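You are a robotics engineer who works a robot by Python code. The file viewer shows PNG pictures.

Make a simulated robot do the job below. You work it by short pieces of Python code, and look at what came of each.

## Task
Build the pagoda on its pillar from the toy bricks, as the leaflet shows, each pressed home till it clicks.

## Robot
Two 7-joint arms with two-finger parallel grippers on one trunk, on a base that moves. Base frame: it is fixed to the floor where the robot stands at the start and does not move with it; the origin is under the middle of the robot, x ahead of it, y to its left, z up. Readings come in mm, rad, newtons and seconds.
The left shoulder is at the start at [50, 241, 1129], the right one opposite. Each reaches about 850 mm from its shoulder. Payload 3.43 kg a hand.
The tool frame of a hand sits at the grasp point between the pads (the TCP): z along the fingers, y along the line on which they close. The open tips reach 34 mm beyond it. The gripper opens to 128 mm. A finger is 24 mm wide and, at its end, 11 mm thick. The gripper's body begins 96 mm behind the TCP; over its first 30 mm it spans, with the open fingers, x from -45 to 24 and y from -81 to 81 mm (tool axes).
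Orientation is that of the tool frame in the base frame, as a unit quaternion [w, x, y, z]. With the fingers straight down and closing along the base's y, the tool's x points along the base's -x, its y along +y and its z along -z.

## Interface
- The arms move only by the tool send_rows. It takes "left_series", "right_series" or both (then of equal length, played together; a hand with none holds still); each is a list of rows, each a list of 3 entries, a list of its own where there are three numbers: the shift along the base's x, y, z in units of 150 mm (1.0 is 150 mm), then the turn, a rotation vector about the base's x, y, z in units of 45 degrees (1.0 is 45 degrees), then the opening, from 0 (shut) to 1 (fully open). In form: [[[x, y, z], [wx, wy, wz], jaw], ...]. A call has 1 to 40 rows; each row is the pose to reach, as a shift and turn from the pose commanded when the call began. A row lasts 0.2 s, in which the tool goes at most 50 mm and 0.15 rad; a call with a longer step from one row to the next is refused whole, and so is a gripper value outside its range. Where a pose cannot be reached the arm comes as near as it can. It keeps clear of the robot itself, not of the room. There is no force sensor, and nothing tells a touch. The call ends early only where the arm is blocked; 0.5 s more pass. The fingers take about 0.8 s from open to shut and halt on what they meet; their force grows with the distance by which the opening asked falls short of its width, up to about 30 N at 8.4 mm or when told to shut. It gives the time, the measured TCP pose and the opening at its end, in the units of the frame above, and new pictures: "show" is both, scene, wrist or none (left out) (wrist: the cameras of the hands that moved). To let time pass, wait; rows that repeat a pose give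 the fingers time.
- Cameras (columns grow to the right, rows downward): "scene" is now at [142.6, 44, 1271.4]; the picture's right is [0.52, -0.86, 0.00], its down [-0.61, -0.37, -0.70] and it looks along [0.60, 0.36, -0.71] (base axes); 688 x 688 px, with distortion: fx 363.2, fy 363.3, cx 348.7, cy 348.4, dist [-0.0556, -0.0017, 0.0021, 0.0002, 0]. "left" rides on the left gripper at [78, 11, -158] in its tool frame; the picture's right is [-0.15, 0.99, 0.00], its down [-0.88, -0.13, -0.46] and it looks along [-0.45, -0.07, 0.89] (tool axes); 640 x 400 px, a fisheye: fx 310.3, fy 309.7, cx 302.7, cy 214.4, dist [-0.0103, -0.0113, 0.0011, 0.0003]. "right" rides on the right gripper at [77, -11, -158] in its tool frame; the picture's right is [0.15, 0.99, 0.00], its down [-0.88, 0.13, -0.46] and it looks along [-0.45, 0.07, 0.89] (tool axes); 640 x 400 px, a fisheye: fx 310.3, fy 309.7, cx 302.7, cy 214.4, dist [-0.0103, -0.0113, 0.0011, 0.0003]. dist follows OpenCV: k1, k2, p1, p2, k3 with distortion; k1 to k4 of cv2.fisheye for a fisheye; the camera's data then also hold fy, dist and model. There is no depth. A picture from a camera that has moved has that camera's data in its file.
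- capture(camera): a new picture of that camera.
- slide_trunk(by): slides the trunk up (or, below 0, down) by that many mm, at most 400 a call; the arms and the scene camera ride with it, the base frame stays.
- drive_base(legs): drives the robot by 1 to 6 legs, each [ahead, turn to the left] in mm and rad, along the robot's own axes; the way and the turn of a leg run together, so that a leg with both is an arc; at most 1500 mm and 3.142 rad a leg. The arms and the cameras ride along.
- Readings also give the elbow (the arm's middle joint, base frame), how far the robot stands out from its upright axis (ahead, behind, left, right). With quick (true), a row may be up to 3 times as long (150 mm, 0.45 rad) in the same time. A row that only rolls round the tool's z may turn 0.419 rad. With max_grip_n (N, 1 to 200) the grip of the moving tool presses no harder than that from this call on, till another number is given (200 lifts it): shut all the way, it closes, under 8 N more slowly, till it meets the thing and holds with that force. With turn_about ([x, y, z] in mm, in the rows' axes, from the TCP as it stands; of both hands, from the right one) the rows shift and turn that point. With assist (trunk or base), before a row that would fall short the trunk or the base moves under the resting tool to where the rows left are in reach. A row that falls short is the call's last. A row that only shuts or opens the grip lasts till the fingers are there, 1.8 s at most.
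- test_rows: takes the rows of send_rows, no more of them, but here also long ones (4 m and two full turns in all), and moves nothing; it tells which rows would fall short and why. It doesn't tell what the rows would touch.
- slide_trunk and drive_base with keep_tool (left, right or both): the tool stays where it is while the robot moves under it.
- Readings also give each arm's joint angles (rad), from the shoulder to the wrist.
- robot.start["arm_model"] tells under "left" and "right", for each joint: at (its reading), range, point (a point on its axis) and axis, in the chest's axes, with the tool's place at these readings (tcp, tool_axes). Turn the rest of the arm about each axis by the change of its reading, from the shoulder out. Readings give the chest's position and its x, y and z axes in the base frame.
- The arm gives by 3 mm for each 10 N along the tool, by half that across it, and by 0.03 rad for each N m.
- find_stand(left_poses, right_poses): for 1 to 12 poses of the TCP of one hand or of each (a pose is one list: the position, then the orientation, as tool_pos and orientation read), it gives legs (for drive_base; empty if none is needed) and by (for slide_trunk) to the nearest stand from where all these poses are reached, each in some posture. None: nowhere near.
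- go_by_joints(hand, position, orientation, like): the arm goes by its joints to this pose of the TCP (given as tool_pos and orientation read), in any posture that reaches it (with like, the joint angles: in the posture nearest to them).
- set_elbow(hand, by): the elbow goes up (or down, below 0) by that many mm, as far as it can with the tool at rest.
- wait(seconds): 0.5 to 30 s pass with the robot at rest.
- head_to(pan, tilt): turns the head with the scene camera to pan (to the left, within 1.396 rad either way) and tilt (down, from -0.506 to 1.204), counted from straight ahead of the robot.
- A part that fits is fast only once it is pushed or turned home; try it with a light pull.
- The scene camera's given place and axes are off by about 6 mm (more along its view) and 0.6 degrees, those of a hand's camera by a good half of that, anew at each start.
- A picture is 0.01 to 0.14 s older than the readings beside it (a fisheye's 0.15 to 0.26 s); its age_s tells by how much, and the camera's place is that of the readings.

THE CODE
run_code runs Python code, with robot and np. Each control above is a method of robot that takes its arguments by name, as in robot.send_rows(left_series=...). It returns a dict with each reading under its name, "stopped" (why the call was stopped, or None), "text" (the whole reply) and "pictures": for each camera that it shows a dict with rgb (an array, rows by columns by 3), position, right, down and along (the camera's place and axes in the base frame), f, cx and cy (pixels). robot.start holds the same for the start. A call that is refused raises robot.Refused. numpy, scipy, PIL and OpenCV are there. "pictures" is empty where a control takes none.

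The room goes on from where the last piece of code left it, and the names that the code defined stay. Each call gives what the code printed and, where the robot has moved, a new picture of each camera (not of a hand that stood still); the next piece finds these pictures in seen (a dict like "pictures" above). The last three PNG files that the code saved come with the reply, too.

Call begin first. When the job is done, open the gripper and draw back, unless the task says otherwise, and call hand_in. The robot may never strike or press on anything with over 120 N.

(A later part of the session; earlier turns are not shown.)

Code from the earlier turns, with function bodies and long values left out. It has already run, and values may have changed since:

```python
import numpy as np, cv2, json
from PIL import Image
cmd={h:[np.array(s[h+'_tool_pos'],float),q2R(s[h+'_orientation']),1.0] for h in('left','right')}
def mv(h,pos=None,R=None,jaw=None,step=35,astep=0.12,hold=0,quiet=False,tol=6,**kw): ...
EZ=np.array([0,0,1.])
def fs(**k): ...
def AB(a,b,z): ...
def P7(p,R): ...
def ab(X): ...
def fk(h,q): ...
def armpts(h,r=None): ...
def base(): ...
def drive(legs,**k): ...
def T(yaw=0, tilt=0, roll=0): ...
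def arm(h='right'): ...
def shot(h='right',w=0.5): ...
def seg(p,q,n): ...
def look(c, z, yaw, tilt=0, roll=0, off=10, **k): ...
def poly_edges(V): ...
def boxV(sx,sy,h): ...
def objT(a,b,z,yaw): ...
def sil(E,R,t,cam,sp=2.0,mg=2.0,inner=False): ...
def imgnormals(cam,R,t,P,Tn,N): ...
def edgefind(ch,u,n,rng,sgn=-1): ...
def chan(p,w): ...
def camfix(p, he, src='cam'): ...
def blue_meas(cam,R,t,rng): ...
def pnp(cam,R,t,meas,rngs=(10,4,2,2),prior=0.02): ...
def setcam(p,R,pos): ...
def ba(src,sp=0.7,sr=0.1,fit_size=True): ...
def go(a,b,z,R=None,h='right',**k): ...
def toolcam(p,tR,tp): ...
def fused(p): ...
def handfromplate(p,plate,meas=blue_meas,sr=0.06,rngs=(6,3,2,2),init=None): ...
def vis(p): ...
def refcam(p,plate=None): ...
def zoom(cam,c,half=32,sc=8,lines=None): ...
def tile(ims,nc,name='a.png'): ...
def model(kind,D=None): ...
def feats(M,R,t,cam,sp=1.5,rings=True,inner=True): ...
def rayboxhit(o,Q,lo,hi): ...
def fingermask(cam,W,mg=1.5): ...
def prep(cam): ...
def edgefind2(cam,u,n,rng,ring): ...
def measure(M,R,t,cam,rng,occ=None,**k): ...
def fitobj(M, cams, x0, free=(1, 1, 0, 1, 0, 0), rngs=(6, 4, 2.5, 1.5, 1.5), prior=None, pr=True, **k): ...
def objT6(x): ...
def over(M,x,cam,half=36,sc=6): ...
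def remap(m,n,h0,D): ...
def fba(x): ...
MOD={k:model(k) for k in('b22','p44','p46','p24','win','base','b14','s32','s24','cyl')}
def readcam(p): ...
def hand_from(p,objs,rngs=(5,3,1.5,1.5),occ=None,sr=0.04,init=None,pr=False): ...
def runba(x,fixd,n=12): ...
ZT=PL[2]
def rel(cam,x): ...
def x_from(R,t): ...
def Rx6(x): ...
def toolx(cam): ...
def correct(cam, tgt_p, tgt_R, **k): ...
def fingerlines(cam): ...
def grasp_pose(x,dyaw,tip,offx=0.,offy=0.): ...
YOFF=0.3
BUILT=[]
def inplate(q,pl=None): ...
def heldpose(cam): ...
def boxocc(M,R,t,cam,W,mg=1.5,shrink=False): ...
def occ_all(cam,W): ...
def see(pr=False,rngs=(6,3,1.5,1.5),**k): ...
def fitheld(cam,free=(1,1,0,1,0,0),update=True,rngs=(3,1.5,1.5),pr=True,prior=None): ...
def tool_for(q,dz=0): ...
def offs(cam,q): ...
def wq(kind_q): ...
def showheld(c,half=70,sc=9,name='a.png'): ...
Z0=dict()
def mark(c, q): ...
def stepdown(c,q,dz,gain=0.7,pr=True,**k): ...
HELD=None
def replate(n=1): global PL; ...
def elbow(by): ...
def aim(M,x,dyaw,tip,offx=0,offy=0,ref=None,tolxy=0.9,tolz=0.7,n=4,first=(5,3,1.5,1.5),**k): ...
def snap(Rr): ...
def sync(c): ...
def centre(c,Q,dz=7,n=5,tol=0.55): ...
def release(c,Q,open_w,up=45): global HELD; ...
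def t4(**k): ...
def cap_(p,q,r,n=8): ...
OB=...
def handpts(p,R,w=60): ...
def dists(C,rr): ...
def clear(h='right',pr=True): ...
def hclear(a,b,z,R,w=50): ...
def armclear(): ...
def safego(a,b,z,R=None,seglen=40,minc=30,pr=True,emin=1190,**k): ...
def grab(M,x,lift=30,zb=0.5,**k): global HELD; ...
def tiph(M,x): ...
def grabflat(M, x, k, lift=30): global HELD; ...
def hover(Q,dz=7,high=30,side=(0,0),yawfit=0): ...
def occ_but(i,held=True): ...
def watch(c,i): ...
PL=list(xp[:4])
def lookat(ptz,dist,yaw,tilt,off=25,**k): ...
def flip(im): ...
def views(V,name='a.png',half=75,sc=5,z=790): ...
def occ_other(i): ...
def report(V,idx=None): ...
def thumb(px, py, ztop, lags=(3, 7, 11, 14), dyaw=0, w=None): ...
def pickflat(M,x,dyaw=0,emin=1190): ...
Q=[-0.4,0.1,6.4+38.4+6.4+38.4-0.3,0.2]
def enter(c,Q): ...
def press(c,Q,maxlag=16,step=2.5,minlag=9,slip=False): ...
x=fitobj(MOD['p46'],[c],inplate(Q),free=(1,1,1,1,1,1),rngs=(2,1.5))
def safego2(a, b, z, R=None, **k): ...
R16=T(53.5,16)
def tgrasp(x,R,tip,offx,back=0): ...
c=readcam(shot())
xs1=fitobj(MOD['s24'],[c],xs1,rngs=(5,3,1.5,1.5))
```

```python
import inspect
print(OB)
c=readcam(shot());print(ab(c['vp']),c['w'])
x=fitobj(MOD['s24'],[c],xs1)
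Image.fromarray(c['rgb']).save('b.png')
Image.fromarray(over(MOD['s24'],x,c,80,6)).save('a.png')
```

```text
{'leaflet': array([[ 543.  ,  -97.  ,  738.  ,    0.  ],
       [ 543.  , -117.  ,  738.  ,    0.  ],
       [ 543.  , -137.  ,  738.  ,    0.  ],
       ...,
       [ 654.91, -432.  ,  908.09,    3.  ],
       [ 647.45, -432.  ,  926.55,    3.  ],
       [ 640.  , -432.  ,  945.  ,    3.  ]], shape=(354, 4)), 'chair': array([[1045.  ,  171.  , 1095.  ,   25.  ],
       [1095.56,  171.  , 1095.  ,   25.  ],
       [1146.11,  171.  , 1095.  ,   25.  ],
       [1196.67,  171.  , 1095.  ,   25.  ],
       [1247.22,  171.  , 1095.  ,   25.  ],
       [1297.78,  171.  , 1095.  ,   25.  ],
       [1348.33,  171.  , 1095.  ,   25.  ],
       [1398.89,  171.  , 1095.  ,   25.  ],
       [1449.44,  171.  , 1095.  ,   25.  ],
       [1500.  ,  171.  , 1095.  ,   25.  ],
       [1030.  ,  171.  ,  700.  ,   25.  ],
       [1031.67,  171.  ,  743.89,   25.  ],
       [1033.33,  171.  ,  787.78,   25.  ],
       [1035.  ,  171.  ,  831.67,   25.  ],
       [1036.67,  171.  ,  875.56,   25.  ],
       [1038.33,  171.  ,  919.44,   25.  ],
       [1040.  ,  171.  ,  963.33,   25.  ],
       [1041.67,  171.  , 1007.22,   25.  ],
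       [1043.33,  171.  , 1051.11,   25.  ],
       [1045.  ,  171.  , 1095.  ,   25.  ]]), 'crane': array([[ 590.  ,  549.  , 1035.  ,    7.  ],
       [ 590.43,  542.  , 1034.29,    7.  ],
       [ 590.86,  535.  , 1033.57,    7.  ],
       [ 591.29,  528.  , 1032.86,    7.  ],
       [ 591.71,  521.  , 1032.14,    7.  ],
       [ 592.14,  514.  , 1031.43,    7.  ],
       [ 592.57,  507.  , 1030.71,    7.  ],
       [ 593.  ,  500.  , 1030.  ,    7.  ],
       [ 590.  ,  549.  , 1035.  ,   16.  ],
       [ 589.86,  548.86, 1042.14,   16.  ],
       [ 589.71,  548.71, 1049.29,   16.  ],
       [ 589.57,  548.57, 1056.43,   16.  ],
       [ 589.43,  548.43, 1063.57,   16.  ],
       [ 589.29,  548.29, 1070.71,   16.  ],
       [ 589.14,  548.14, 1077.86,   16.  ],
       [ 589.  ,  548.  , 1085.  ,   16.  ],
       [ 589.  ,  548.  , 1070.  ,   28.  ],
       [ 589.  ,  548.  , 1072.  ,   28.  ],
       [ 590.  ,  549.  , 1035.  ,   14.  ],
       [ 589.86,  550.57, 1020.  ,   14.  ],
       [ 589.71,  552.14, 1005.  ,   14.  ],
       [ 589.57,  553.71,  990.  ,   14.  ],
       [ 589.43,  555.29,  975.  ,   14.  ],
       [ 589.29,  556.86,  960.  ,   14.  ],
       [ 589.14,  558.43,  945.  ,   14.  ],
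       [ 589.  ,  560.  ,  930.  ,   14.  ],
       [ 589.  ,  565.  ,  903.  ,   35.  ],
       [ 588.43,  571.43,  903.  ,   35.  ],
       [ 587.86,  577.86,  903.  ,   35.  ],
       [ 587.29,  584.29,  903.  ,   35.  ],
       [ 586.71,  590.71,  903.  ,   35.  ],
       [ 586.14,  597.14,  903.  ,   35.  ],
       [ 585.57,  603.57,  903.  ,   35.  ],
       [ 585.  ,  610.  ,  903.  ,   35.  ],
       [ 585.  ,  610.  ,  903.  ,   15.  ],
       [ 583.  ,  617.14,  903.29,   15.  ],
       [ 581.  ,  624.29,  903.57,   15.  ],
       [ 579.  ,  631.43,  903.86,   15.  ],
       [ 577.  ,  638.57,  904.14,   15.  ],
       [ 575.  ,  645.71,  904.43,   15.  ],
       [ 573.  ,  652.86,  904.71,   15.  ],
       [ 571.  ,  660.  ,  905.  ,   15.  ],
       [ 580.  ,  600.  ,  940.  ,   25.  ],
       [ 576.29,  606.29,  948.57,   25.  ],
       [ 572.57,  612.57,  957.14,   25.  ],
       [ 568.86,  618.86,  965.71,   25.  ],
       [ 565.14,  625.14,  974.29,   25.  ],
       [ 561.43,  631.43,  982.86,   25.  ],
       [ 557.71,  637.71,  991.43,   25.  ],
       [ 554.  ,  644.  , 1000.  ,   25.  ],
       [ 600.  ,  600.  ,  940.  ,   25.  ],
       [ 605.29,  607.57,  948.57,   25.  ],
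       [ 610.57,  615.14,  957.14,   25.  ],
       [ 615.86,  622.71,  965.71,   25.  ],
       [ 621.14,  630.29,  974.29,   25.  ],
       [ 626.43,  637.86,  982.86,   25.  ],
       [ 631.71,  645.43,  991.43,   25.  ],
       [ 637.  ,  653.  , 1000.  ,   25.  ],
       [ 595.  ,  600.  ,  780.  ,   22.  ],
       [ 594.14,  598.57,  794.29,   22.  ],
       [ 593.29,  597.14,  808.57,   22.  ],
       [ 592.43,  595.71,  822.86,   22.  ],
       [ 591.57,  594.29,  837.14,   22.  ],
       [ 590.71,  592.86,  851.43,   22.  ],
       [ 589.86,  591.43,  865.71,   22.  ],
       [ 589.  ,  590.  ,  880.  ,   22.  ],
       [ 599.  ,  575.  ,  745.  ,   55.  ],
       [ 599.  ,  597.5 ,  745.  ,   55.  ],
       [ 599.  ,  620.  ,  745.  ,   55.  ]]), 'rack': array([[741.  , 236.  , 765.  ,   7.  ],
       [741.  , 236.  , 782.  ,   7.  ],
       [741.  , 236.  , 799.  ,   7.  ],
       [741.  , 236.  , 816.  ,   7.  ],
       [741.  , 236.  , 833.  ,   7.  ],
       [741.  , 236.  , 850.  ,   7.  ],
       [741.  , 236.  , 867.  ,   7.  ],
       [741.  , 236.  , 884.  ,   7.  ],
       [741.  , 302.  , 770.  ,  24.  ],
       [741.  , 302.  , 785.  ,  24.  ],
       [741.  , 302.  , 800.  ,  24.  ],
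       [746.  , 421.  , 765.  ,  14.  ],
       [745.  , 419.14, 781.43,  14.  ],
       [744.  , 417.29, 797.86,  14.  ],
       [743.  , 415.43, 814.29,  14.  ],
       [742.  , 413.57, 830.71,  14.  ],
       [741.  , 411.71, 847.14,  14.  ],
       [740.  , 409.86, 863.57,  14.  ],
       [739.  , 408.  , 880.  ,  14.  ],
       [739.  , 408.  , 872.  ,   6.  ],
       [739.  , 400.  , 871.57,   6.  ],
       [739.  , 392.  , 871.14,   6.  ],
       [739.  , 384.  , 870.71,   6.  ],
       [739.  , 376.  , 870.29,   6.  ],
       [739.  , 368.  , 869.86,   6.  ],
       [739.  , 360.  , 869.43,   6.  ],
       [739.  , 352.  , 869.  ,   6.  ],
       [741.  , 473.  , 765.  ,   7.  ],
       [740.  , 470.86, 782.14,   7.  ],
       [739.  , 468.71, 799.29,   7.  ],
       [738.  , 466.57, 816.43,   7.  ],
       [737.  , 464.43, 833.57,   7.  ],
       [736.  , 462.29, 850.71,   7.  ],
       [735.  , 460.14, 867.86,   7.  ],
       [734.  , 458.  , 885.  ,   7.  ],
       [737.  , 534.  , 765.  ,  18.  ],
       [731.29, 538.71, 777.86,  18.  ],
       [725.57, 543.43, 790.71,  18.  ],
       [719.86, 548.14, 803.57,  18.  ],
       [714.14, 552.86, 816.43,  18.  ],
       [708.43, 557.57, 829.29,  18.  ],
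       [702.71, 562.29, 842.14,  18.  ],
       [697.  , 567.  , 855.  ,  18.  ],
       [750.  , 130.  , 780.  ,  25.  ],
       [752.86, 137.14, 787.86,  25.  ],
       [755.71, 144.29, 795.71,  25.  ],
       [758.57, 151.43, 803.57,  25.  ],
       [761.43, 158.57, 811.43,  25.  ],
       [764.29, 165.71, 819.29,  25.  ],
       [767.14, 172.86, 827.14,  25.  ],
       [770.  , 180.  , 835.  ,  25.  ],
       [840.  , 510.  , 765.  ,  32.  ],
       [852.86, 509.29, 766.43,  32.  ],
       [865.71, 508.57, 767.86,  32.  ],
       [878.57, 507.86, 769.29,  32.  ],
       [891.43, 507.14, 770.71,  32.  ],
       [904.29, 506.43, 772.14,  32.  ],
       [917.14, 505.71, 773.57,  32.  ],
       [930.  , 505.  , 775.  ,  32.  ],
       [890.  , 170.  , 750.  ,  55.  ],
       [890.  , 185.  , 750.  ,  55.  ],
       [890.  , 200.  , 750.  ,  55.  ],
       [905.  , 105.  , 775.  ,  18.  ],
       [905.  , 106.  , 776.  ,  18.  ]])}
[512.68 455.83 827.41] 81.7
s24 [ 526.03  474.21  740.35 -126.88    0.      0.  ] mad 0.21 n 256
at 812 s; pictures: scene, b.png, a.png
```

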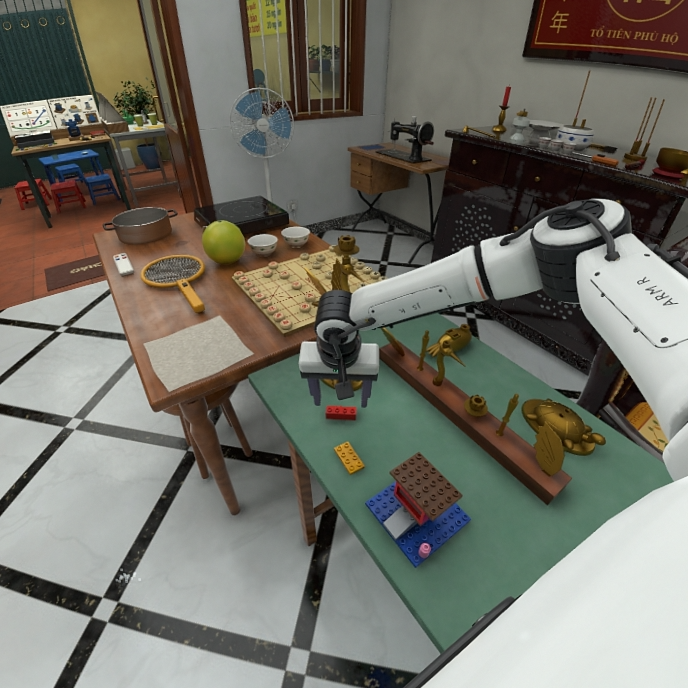

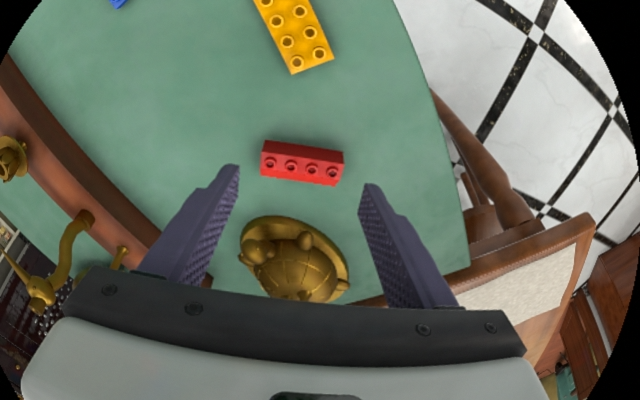

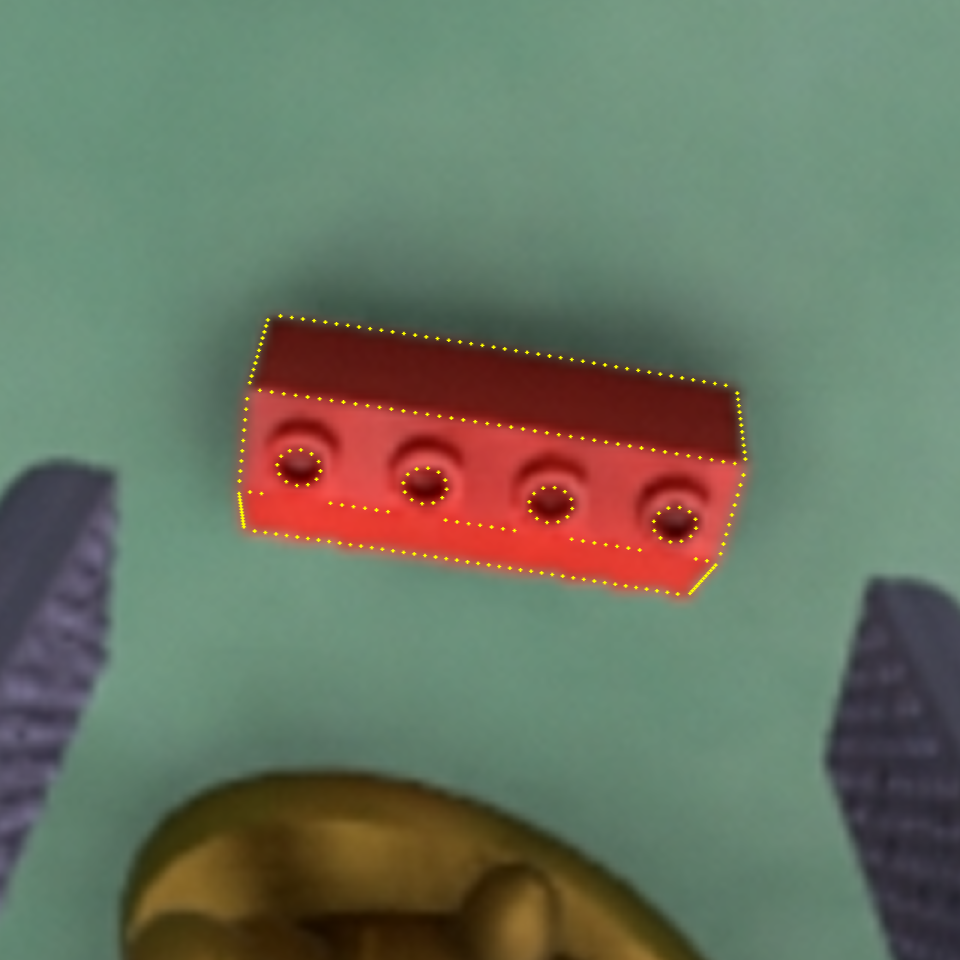

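```python
xs1=x.copy()
print(tgrasp(xs1,R16,9,2,0), ab(tgrasp(xs1,R16,9,2,0)) if not isinstance(tgrasp(xs1,R16,9,2,0),tuple) else '')
```

```text
[381.47 583.51 782.04] [519.49 464.9  782.04]
at 812 s; pictures: none, as the robot has not moved
```

```python
M=MOD['s24']
safego(*ab(tgrasp(xs1,R16,9,2,14)),R16,seglen=16,step=8)
c=readcam(shot());sync(c);xs1=fitobj(M,[c],xs1)
tp=tgrasp(xs1,R16,9,2,0);print('to go',ab(tp-c['vp']),np.degrees((R16*c['vR'].inv()).as_rotvec()))
safego(*ab(tp),R16,seglen=16,step=6)
c=readcam(shot());sync(c);xs1=fitobj(M,[c],xs1)
tp=tgrasp(xs1,R16,9,2,0);print('to go',ab(tp-c['vp']),np.degrees((R16*c['vR'].inv()).as_rotvec()))
Image.fromarray(over(M,xs1,c,80,6)).save('a.png')
```

```text
at [516. 462. 795.] worst {'leaflet': 235, 'chair': 337, 'crane': 76, 'rack': 126} arm {'leaflet': 252, 'chair': 384, 'crane': 124, 'rack': 248} elbow [ 589.  221. 1227.] [1.724, 0.546, -2.494, 1.382, -1.578, 0.738, -1.616]
s24 [ 525.61  474.73  740.35 -126.73    0.      0.  ] mad 0.20 n 247
to go [  1.86   3.78 -12.61] [ 0.21 -0.13 -0.29]
at [518. 467. 784.] worst {'leaflet': 249, 'chair': 374, 'crane': 70, 'rack': 124} arm {'leaflet': 249, 'chair': 374, 'crane': 117, 'rack': 237} elbow [ 594.  219. 1208.] [1.642, 0.571, -2.398, 1.337, -1.649, 0.778, -1.614]
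s24 [ 525.51  475.94  740.35 -126.92    0.      0.  ] mad 0.23 n 247
to go [ 0.4   0.4  -1.51] [-0.16 -0.    0.32]
at 818 s; pictures: scene, right, a.png
```

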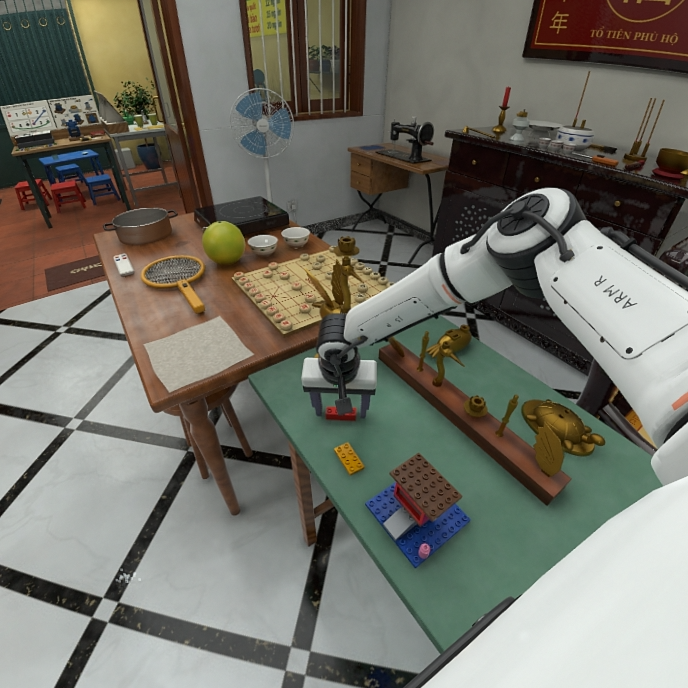

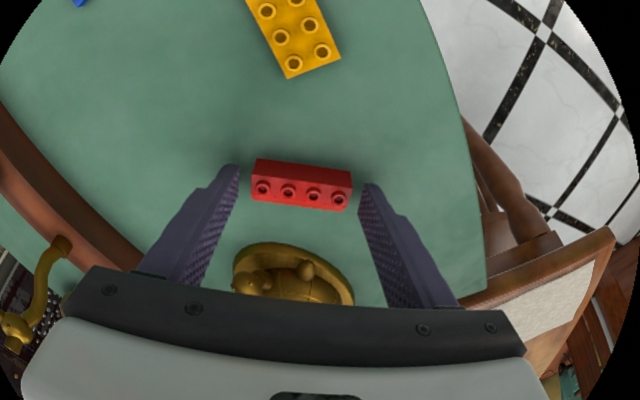

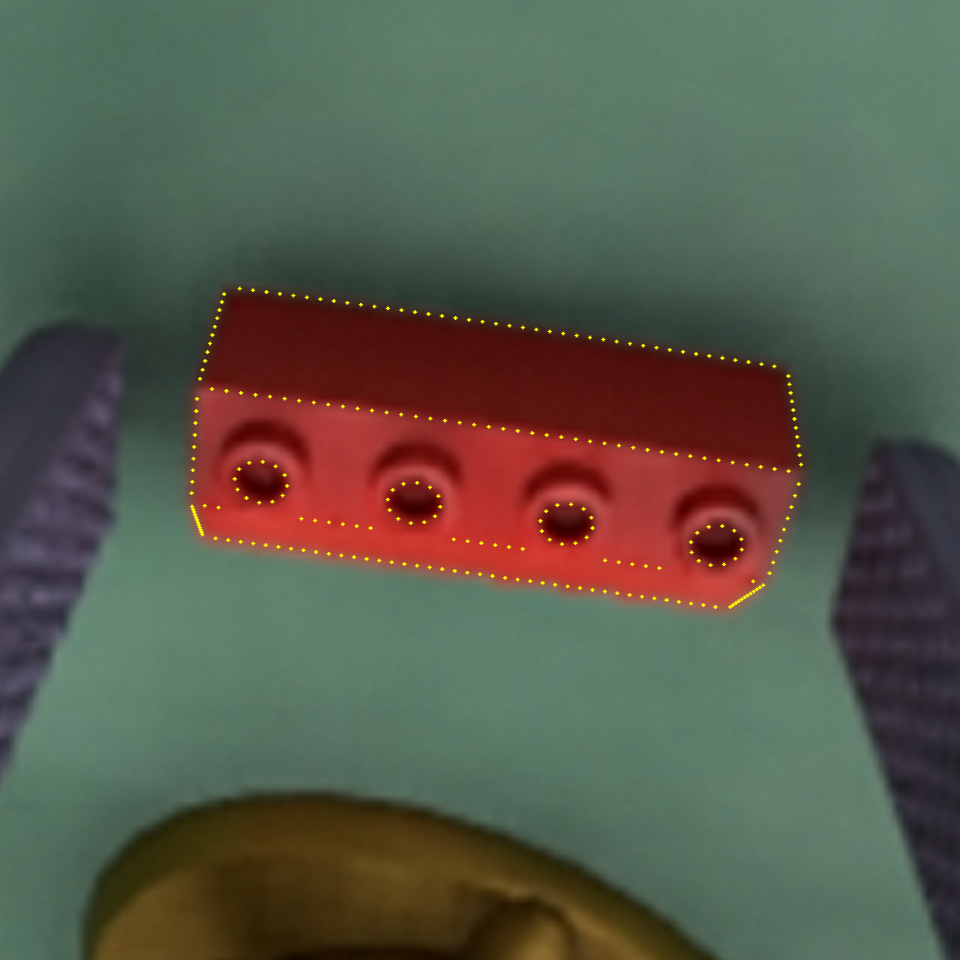

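```python
mv('right',tp-EZ*1.0,R16,quiet=True,step=4,tol=9)
mv('right',jaw=0.0,hold=1,quiet=True,tol=9);c=readcam(shot());print('width',c['w'])
x=fitobj(M,[c],xs1,free=(1,1,0,1,0,0),rngs=(3,1.5,1.5));r=rel(c,x);HELD=dict(M=M,rel=r);print('rel',r[1]);zgrab=ab(c['vp'])[2];print(zgrab)
mv('right',cmd['right'][0]+R16.apply([0,0,-30]),quiet=True,step=10,tol=9);c=readcam(shot());print('width',c['w'])
xh=fitheld(c,(1,1,1,1,1,1),False)
Image.fromarray(over(M,x_from(*heldpose(c)),c,80,6)).save('a.png')
for yaw in (10,20,0):
  for (a_,b_) in ((610,335),(590,350),(570,370),(560,385)):
    print(yaw,a_,b_,hclear(a_,b_,785,T(yaw,16),82),hclear(a_,b_,785,T(yaw,0),82))
```

```text
width 62.8
s24 [ 525.98  474.32  740.35 -126.87    0.      0.  ] mad 0.27 n 187
rel [-0.42  0.3  41.  ]
779.617625541882
width 62.8
  in hand [-0.69  0.27 41.06] turn vs before [ 0.05 -1.02 -0.07]
10 610 335 {'leaflet': 323, 'chair': 381, 'crane': 92, 'rack': 80} {'leaflet': 327, 'chair': 350, 'crane': 90, 'rack': 66}
10 590 350 {'leaflet': 340, 'chair': 403, 'crane': 78, 'rack': 99} {'leaflet': 343, 'chair': 373, 'crane': 72, 'rack': 89}
10 570 370 {'leaflet': 363, 'chair': 427, 'crane': 64, 'rack': 120} {'leaflet': 364, 'chair': 397, 'crane': 51, 'rack': 114}
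10 560 385 {'leaflet': 379, 'chair': 441, 'crane': 54, 'rack': 132} {'leaflet': 380, 'chair': 411, 'crane': 38, 'rack': 121}
20 610 335 {'leaflet': 318, 'chair': 367, 'crane': 97, 'rack': 71} {'leaflet': 330, 'chair': 339, 'crane': 86, 'rack': 56}
20 590 350 {'leaflet': 336, 'chair': 390, 'crane': 86, 'rack': 91} {'leaflet': 345, 'chair': 362, 'crane': 70, 'rack': 80}
20 570 370 {'leaflet': 358, 'chair': 414, 'crane': 73, 'rack': 113} {'leaflet': 366, 'chair': 387, 'crane': 53, 'rack': 104}
20 560 385 {'leaflet': 374, 'chair': 427, 'crane': 65, 'rack': 125} {'leaflet': 382, 'chair': 401, 'crane': 41, 'rack': 107}
0 610 335 {'leaflet': 327, 'chair': 393, 'crane': 90, 'rack': 88} {'leaflet': 327, 'chair': 363, 'crane': 90, 'rack': 70}
0 590 350 {'leaflet': 344, 'chair': 416, 'crane': 75, 'rack': 107} {'leaflet': 342, 'chair': 385, 'crane': 75, 'rack': 89}
0 570 370 {'leaflet': 366, 'chair': 441, 'crane': 57, 'rack': 128} {'leaflet': 363, 'chair': 409, 'crane': 55, 'rack': 110}
0 560 385 {'leaflet': 382, 'chair': 455, 'crane': 46, 'rack': 140} {'leaflet': 378, 'chair': 423, 'crane': 40, 'rack': 115}
at 822 s; pictures: scene, right, a.png
```

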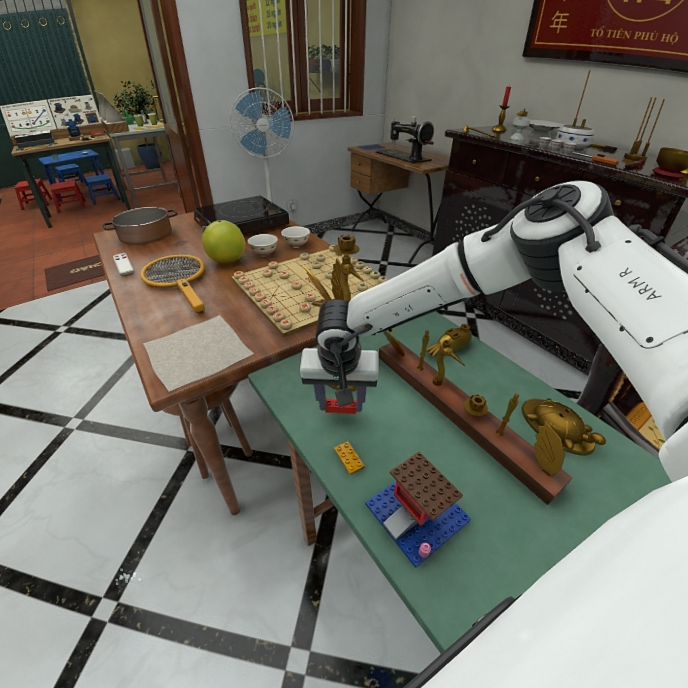

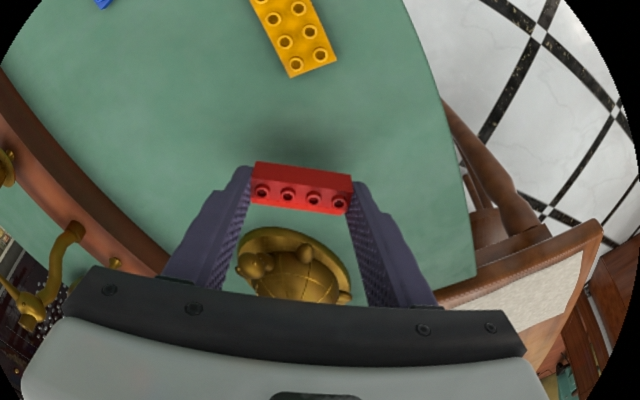

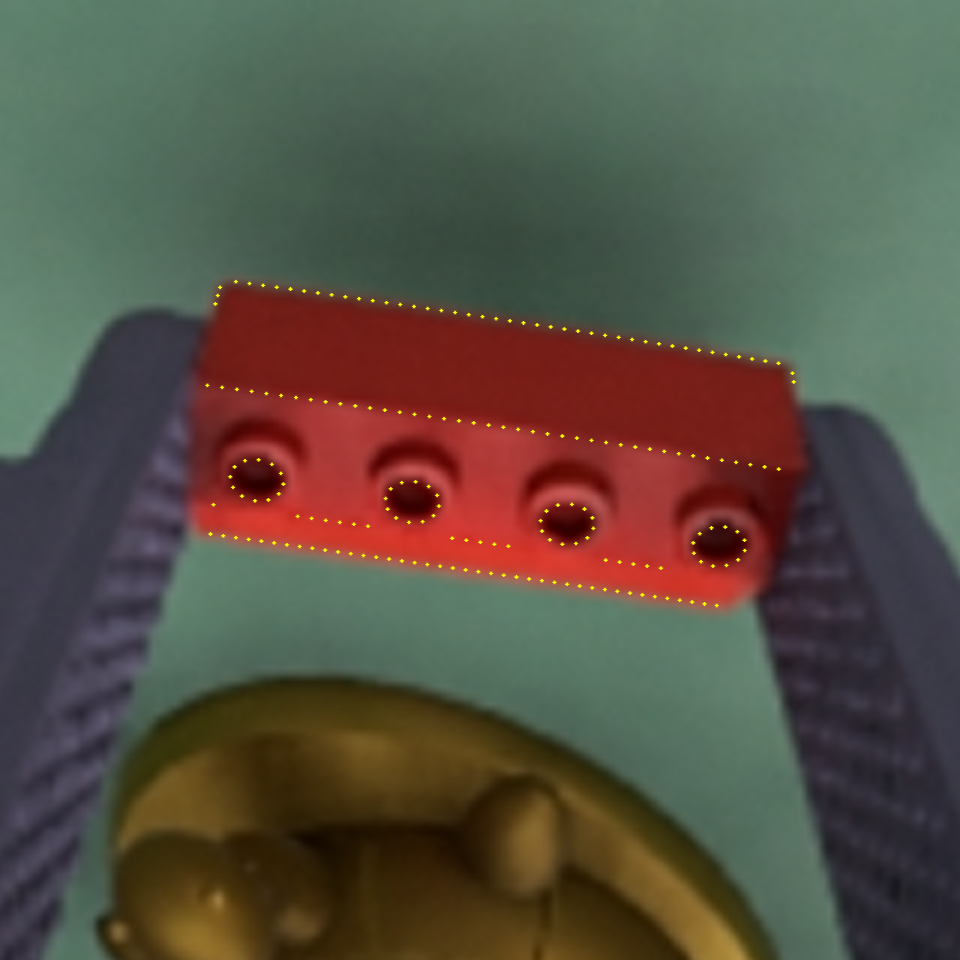

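```python
pag=np.array([[PL[0]+i,PL[1]+j,z,5] for i in (-30,0,30) for j in (-46,-23,0,23,46) for z in (800,838)],float)
def pagclear(a,b,z,R,w=64):
    c_,rr=handpts(AB(a,b,z),R,w);c_=ab(c_);return (np.linalg.norm(c_[:,None]-pag[None,:,:3],axis=2)-rr[:,None]-pag[None,:,3]).min()
R10=T(10,16)
print([round(pagclear(*q)) for q in [(530,410,830,T(40,16)),(560,380,830,T(25,16)),(588,348,830,R10),(588,348,780,R10),(598,350,780,T(10,0),82)]])
safego(515,425,835,R16,seglen=30)
safego(588,348,825,R10,seglen=30)
c=readcam(shot());sync(c);print(ab(c['vp']),c['w'],x_from(*heldpose(c)))
```

```text
[90, 61, 43, 32, 53]
at [516. 425. 832.] worst {'leaflet': 232, 'chair': 320, 'crane': 93, 'rack': 137} arm {'leaflet': 232, 'chair': 320, 'crane': 160, 'rack': 254} elbow [ 649.  178. 1212.] [1.674, 0.801, -2.176, 1.642, -1.859, 1.023, -1.531]
at [589. 349. 824.] worst {'leaflet': 210, 'chair': 283, 'crane': 70, 'rack': 102} arm {'leaflet': 210, 'chair': 283, 'crane': 185, 'rack': 217} elbow [ 687.  135. 1205.] [1.658, 0.986, -2.175, 1.747, -1.868, 1.204, -0.883]
[588.06 348.38 824.7 ] 62.8 [ 599.41  350.79  785.38 -170.21    0.05    0.31]
at 827 s; pictures: scene, right
```

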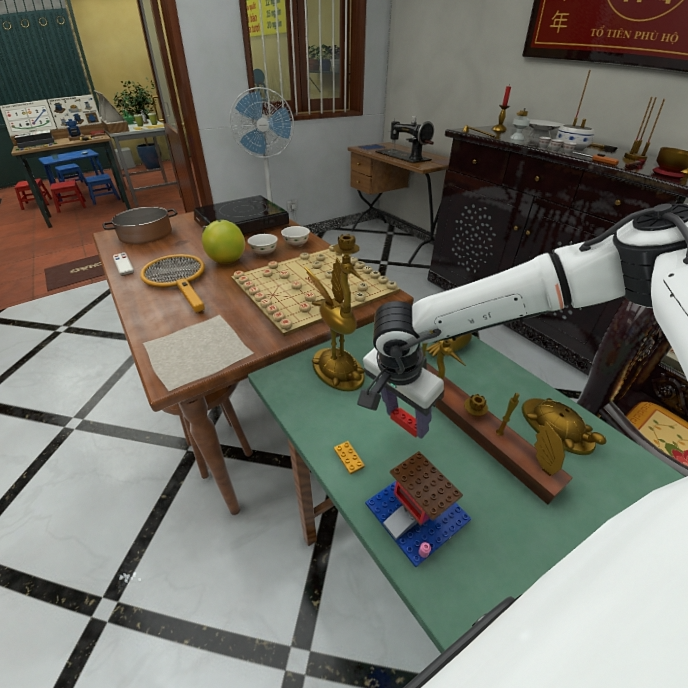

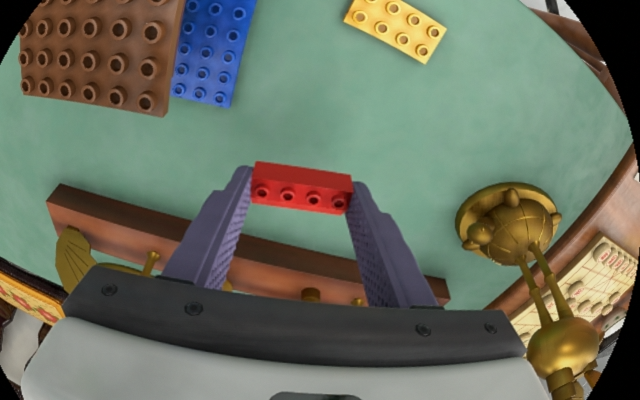

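```python
print(pagclear(596,356,780,R10,82),hclear(596,356,780,R10,82))
safego(596,356,790,R10,seglen=40,step=10)
c=readcam(shot());sync(c);xh=x_from(*heldpose(c));print(xh)
mv('right',cmd['right'][0]-EZ*(xh[2]-ZT-2.5),quiet=True,step=4,tol=9)
c=readcam(shot());xh=x_from(*heldpose(c));print(xh)
mv('right',cmd['right'][0]-EZ*(xh[2]-ZT+0.7),quiet=True,step=2,tol=9)
c=readcam(shot());xh=x_from(*heldpose(c));print(xh)
mv('right',jaw=82/128,hold=2,quiet=True,tol=9);HELD=None
c=readcam(shot());xs1=fitobj(M,[c],[xh[0],xh[1],ZT,xh[3]])
mv('right',cmd['right'][0]+EZ*35,quiet=True,step=10,tol=9)
gp,gR=grasp_pose(xs1,180,35,2);print(ab(gp),hclear(*ab(gp),gR,82),pagclear(*ab(gp),gR,82))
```

```text
34.76402538690905 {'leaflet': 345, 'chair': 398, 'crane': 72, 'rack': 93}
at [596. 356. 789.] worst {'leaflet': 206, 'chair': 284, 'crane': 72, 'rack': 95} arm {'leaflet': 206, 'chair': 284, 'crane': 168, 'rack': 193} elbow [ 679.  145. 1184.] [1.574, 0.948, -2.171, 1.651, -1.883, 1.134, -0.897]
[ 607.64  357.51  749.52 -170.61    0.06    0.33]
[ 606.58  357.15  743.44 -170.69   -0.02    0.38]
[ 606.45  356.88  739.95 -170.63   -0.01    0.19]
s24 [ 606.72  357.85  740.35 -170.39    0.      0.  ] mad 0.28 n 255
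[604.8  357.22 809.35] {'leaflet': 350, 'chair': 362, 'crane': 69, 'rack': 85} 61.866785020394644
at 834 s; pictures: scene, right
```

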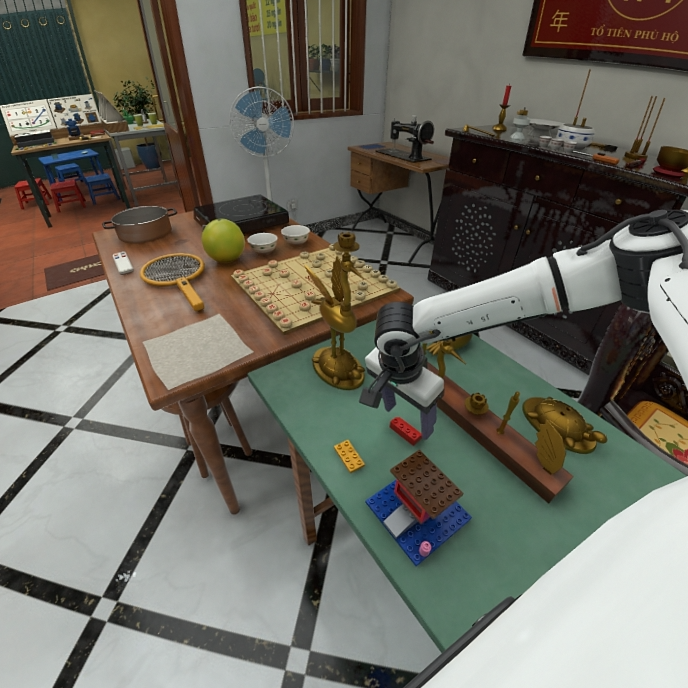

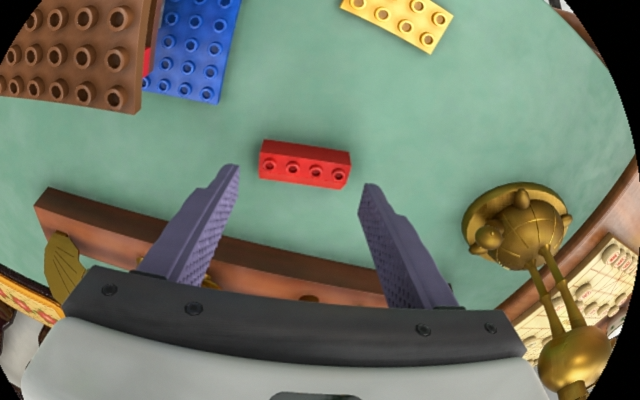

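```python
safego(*ab(gp),gR,seglen=30)
x,c=aim(M,xs1,180,22,2,tolxy=1.5,tolz=3,n=1)
x,c=aim(M,x,180,7,2);clear()
c=grab(M,x);xs1=x
print(HELD['rel'][1],HELD['rel'][0].as_euler('xyz',degrees=True))
```

```text
at [604. 358. 808.] worst {'leaflet': 190, 'chair': 266, 'crane': 68, 'rack': 85} arm {'leaflet': 190, 'chair': 266, 'crane': 179, 'rack': 179} elbow [ 702.  112. 1186.] [1.573, 1.082, -2.063, 1.552, -1.567, 1.082, -1.276]
 obj [ 607.39  357.62  740.35 -170.58] to go [  0.18   0.32 -11.57] [-0.11  0.5  -0.4 ]
 obj [ 607.54  357.02  740.35 -170.65] to go [ 0.41 -0.5  -1.89] [ 0.13 -0.27 -0.06]
 obj [ 607.53  357.03  740.35 -170.62] to go [  0.34  -0.48 -16.89] [ 0.13 -0.21 -0.02]
 obj [ 607.61  356.81  740.35 -170.57] to go [-0.29 -0.49  0.56] [ 0.09 -0.27 -0.01]
clear {'leaflet': 189, 'chair': 267, 'crane': 68, 'rack': 76} elbow [ 697.  120. 1174.] q [1.503, 1.049, -2.061, 1.489, -1.555, 1.019, -1.297]
width 62.4
s24 [ 607.51  357.28  740.35 -170.58    0.      0.  ] mad 0.21 n 229
  rel [-1.78  0.34 40.38]
width 62.4
  in hand [-2.16  0.26 41.06] turn vs before [ 0.5  -0.67  0.19]
  in hand [-1.49  0.41 39.88] turn vs before [-0. -0. -0.]
[-1.49  0.41 39.88] [-180.    0.    0.]
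at 842 s; pictures: scene, right, a.png
```

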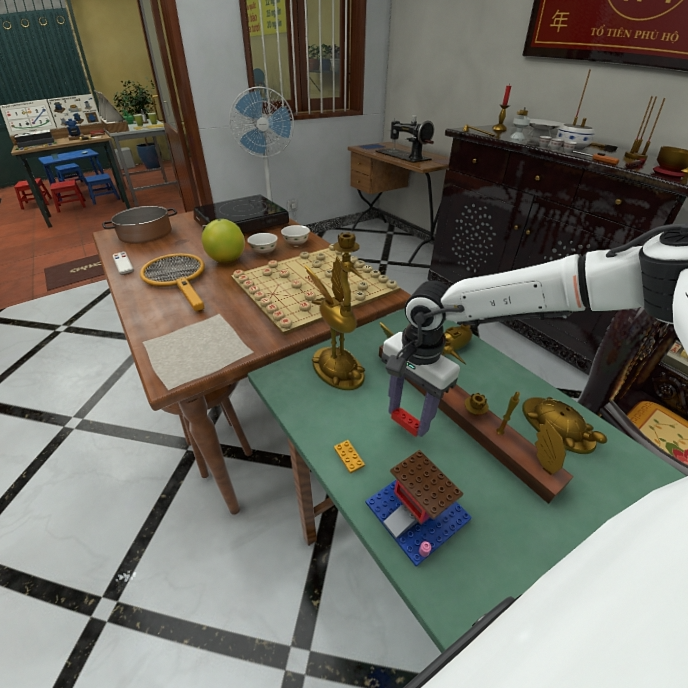

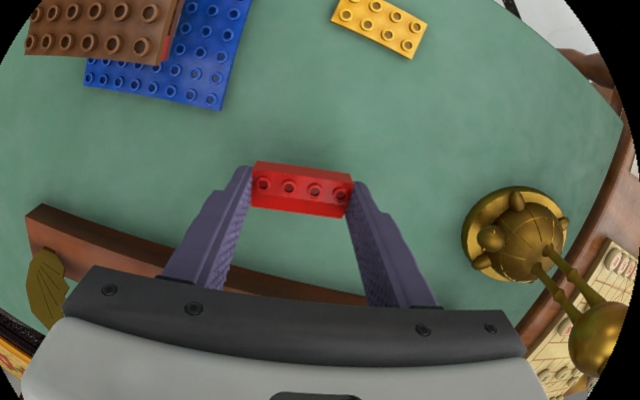

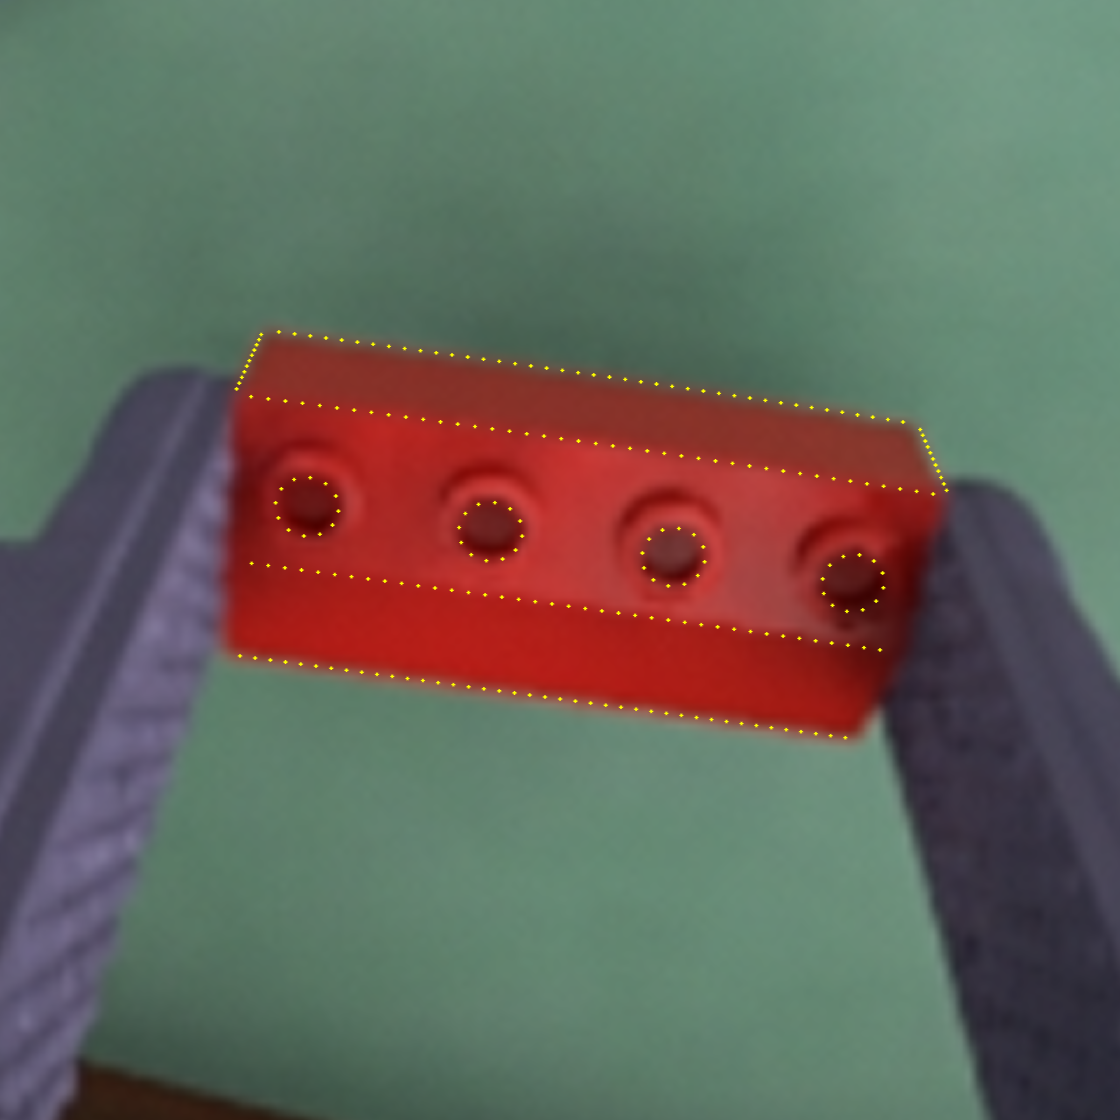

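```python
safego(600,335,965,T(2),seglen=45)
drive([[-70,0]]);c=readcam(shot());sync(c);clear()
Q=[16,0.3,95.5,180]
tp,tR=tool_for(Q,45);print(ab(tp),np.degrees((tR*T(0).inv()).as_rotvec()))
print([(m['kind'],q) for m,q in BUILT])
```

```text
at [601. 335. 965.] worst {'leaflet': 187, 'chair': 264, 'crane': 41, 'rack': 97} arm {'leaflet': 192, 'chair': 271, 'crane': 258, 'rack': 284} elbow [ 723.   64. 1229.] [1.923, 1.237, -1.983, 1.765, -1.475, 1.482, -1.112]
base(a,b),heading (array([ 197.03, -166.47]), np.float64(89.67938917040141)) None []
clear {'leaflet': 165, 'chair': 296, 'crane': 129, 'rack': 131} elbow [ 724.   -5. 1228.] q [1.923, 1.237, -1.983, 1.768, -1.478, 1.48, -1.108]
[528.41 221.27 920.73] [-0.    0.    1.42]
[('b22', [0, 0, 6.4, 90]), ('b22', [0, 0, 25.6, 90]), ('s32', [-40, 0, 6.4, 0]), ('cyl', [-40, -56, 6.4, 0]), ('p44', [0, 0, 44.8, 0]), ('b22', [0, 0, 51.199999999999996, 0]), ('win', [24, 0, 50.8, 180]), ('win', [-24, 0, 50.8, 180]), ('p46', [-0.4, 0.1, 89.3, 0.2])]
at 847 s; pictures: scene, right, left
```

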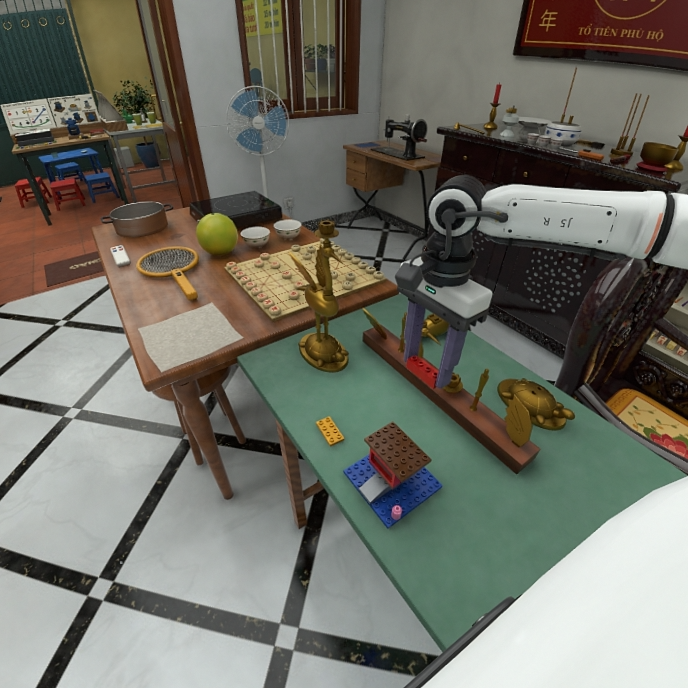

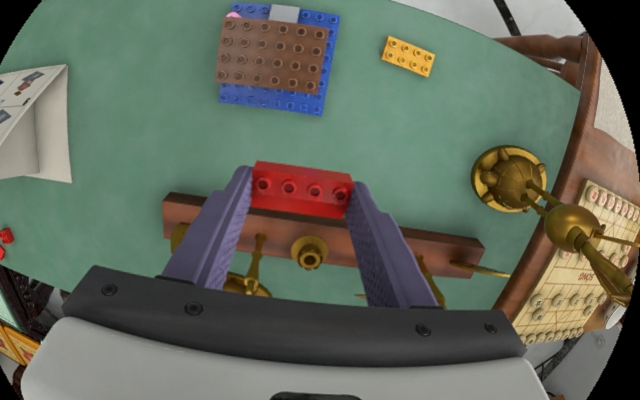

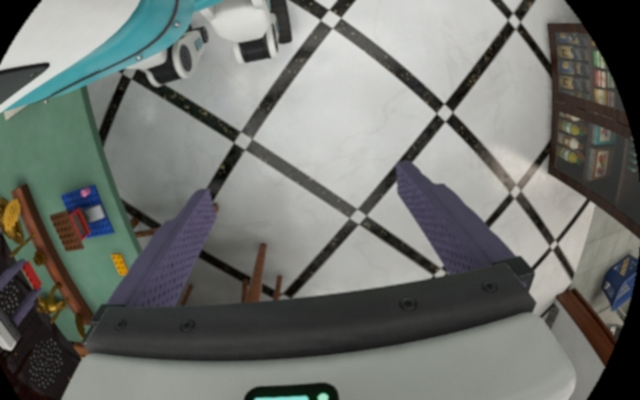

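```python
Q=[16,0.3,95.5,180]
tp,tR=tool_for(Q,30);safego(*ab(tp),tR)
c=replate();sync(c);print('plate',np.round(PL,2),'mad %.2f'%c['mad'],c['n'])
Mr,qr=BUILT[8]
for fr in [(1,1,0,1,0,0),(1,1,1,1,0,0),(1,1,1,1,1,1)]:
    x=fitobj(Mr,[c],inplate([0,0.3,89.1,0]),free=fr,rngs=(3,1.5,1.5),occ=occ_but(8));print(x-inplate([0,0,0,0]))
print(offs(c,Q));showheld(c,110,5)
```

```text
at [527. 222. 905.] worst {'leaflet': 158, 'chair': 289, 'crane': 138, 'rack': 149} arm {'leaflet': 158, 'chair': 289, 'crane': 318, 'rack': 272} elbow [ 721.    5. 1214.] [1.796, 1.213, -2.018, 2.028, -1.609, 1.326, -0.803]
base [514.25 221.28 740.35   1.43   0.     0.  ] mad 0.11 n 151
plate [514.25 221.28 740.35   1.43] mad 0.12 150
p46 [513.86 221.63 829.45   1.57   0.     0.  ] mad 0.18 n 349
[-0.39  0.35 89.1   0.14  0.    0.  ]
p46 [513.94 221.65 829.12   1.55   0.     0.  ] mad 0.17 n 346
[-0.32  0.37 88.77  0.13  0.    0.  ]
p46 [514.06 221.65 829.24   1.52   0.02  -0.65] mad 0.17 n 344
[-0.2   0.37 88.89  0.09  0.02 -0.65]
[-0.87  0.87 28.78  0.08 -0.11  0.21]
at 850 s; pictures: scene, right, a.png
```

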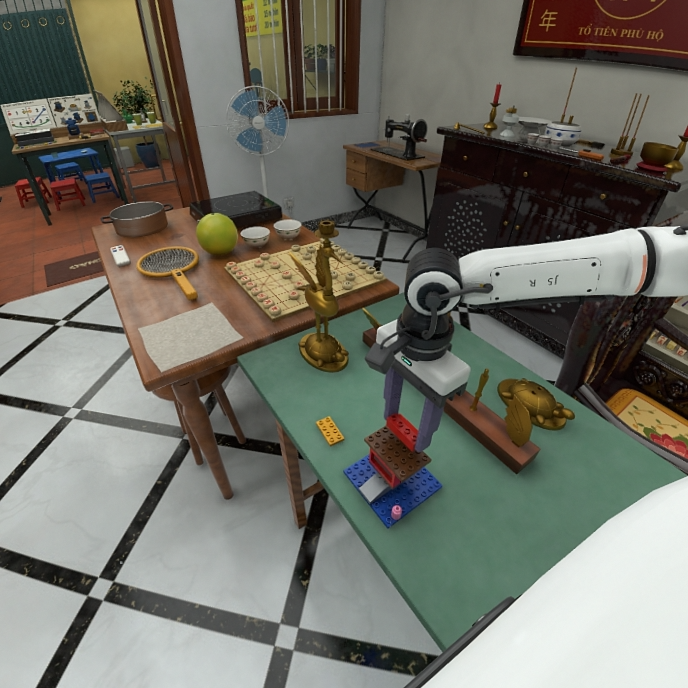

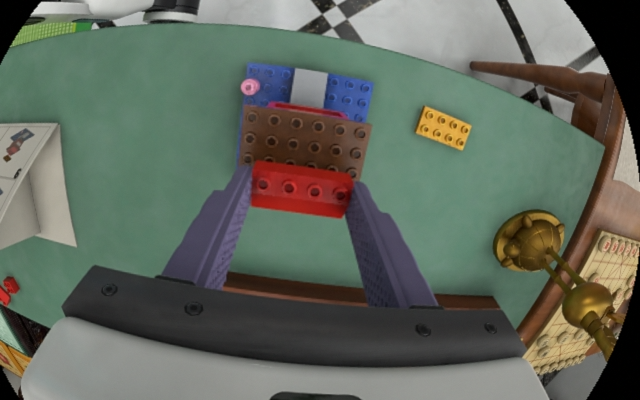

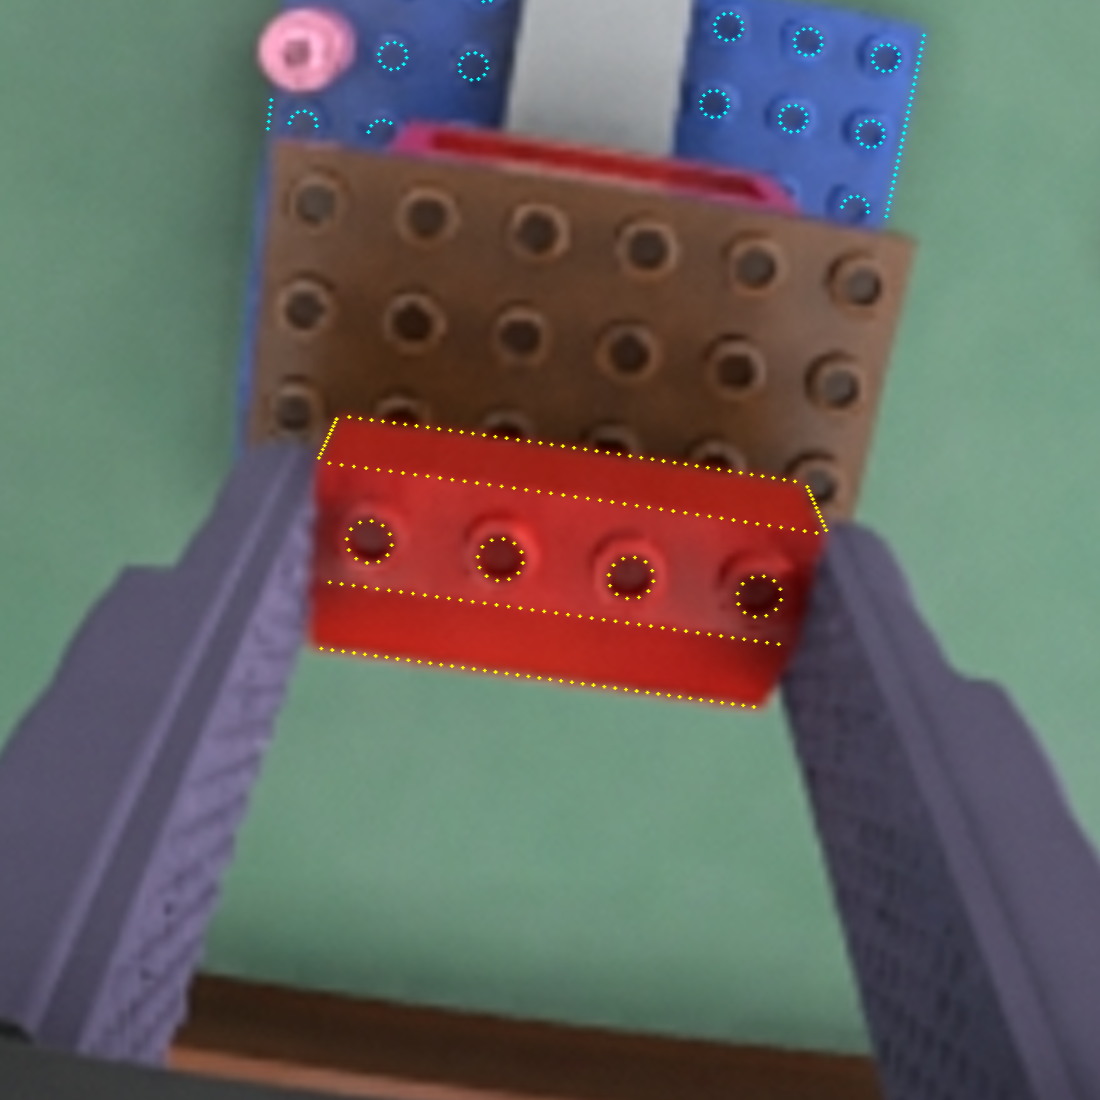

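```python
RQ=[-0.3,0.35,89.0,0.13];BUILT[8]=(Mr,RQ)
see_base=see
def see(pr=False,rngs=(5,3,1.5,1.5),**k):
    p=shot(**k)
    try: cb=hand_from(p,[(MOD['base'],PL)],occ=occ_all,rngs=(6,3,1.5,1.5))
    except Exception as e: cb=None
    c=hand_from(p,[(Mr,inplate(RQ))],occ=occ_but(8),pr=pr,rngs=rngs,init=None)
    if cb is not None:
        c['roof']=ab(cb['vp']-c['vp']);print('    roof-vs-base',c['roof'],'n',c['n'],cb['n'],'mad %.2f %.2f'%(c['mad'],cb['mad']))
    return c
Q=[15.7,0.39,95.4,180.13]
fitheld(c,(1,1,0,0,0,0))
correct(c,*tool_for(Q,12),quiet=True,step=10,tol=9);c=see();print(offs(c,Q))
c=centre(c,Q,7)
print(fitheld(c,(1,1,1,1,1,1),False))
def showheld2(c,half=90,sc=6,name='a.png',idx=(8,)):
    R,t=heldpose(c);P=feats(HELD['M'],R,t,c)[0];W=R.apply(P)+t;W=W[~fingermask(c,W)];L=[(W,(255,255,0) if HELD['M']['kind']!='p24' else (255,0,255))]
    for i in idx:
        R2,t2=Rx6(inplate(BUILT[i][1]));W2=R2.apply(feats(BUILT[i][0],R2,t2,c)[0])+t2;W2=W2[~(occ_but(i)(c,W2)|fingermask(c,W2))]
        if len(W2): L.append((W2,(0,255,255)))
    Image.fromarray(zoom(c,t,half,sc,L)).save(name)
showheld2(c)
```

```text
in hand [-1.5   0.38 39.88] turn vs before [-0.  0. -0.]
    roof-vs-base [-0.34 -0.07  0.5 ] n 270 160 mad 0.23 0.11
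[ 0.72  0.34 12.81  0.   -0.17 -0.55]
    roof-vs-base [-0.41 -0.05  0.69] n 266 157 mad 0.25 0.09
 centre [-0.45  0.33  6.29 -0.07 -0.17  0.09]
    roof-vs-base [-0.14 -0.15  0.54] n 263 199 mad 0.22 0.11
 centre [ 0.15 -0.11  7.34 -0.12  0.54  0.02]
    roof-vs-base [-0.16 -0.23  0.47] n 268 160 mad 0.24 0.13
 centre [ 0.16 -0.2   7.55  0.02 -0.16  0.1 ]
  in hand [-1.8   0.26 40.32] turn vs before [ 0.3  -0.93  0.11]
[ 530.42  221.76  842.86 -178.45   -0.24   -1.09]
at 854 s; pictures: scene, right, a.png
```

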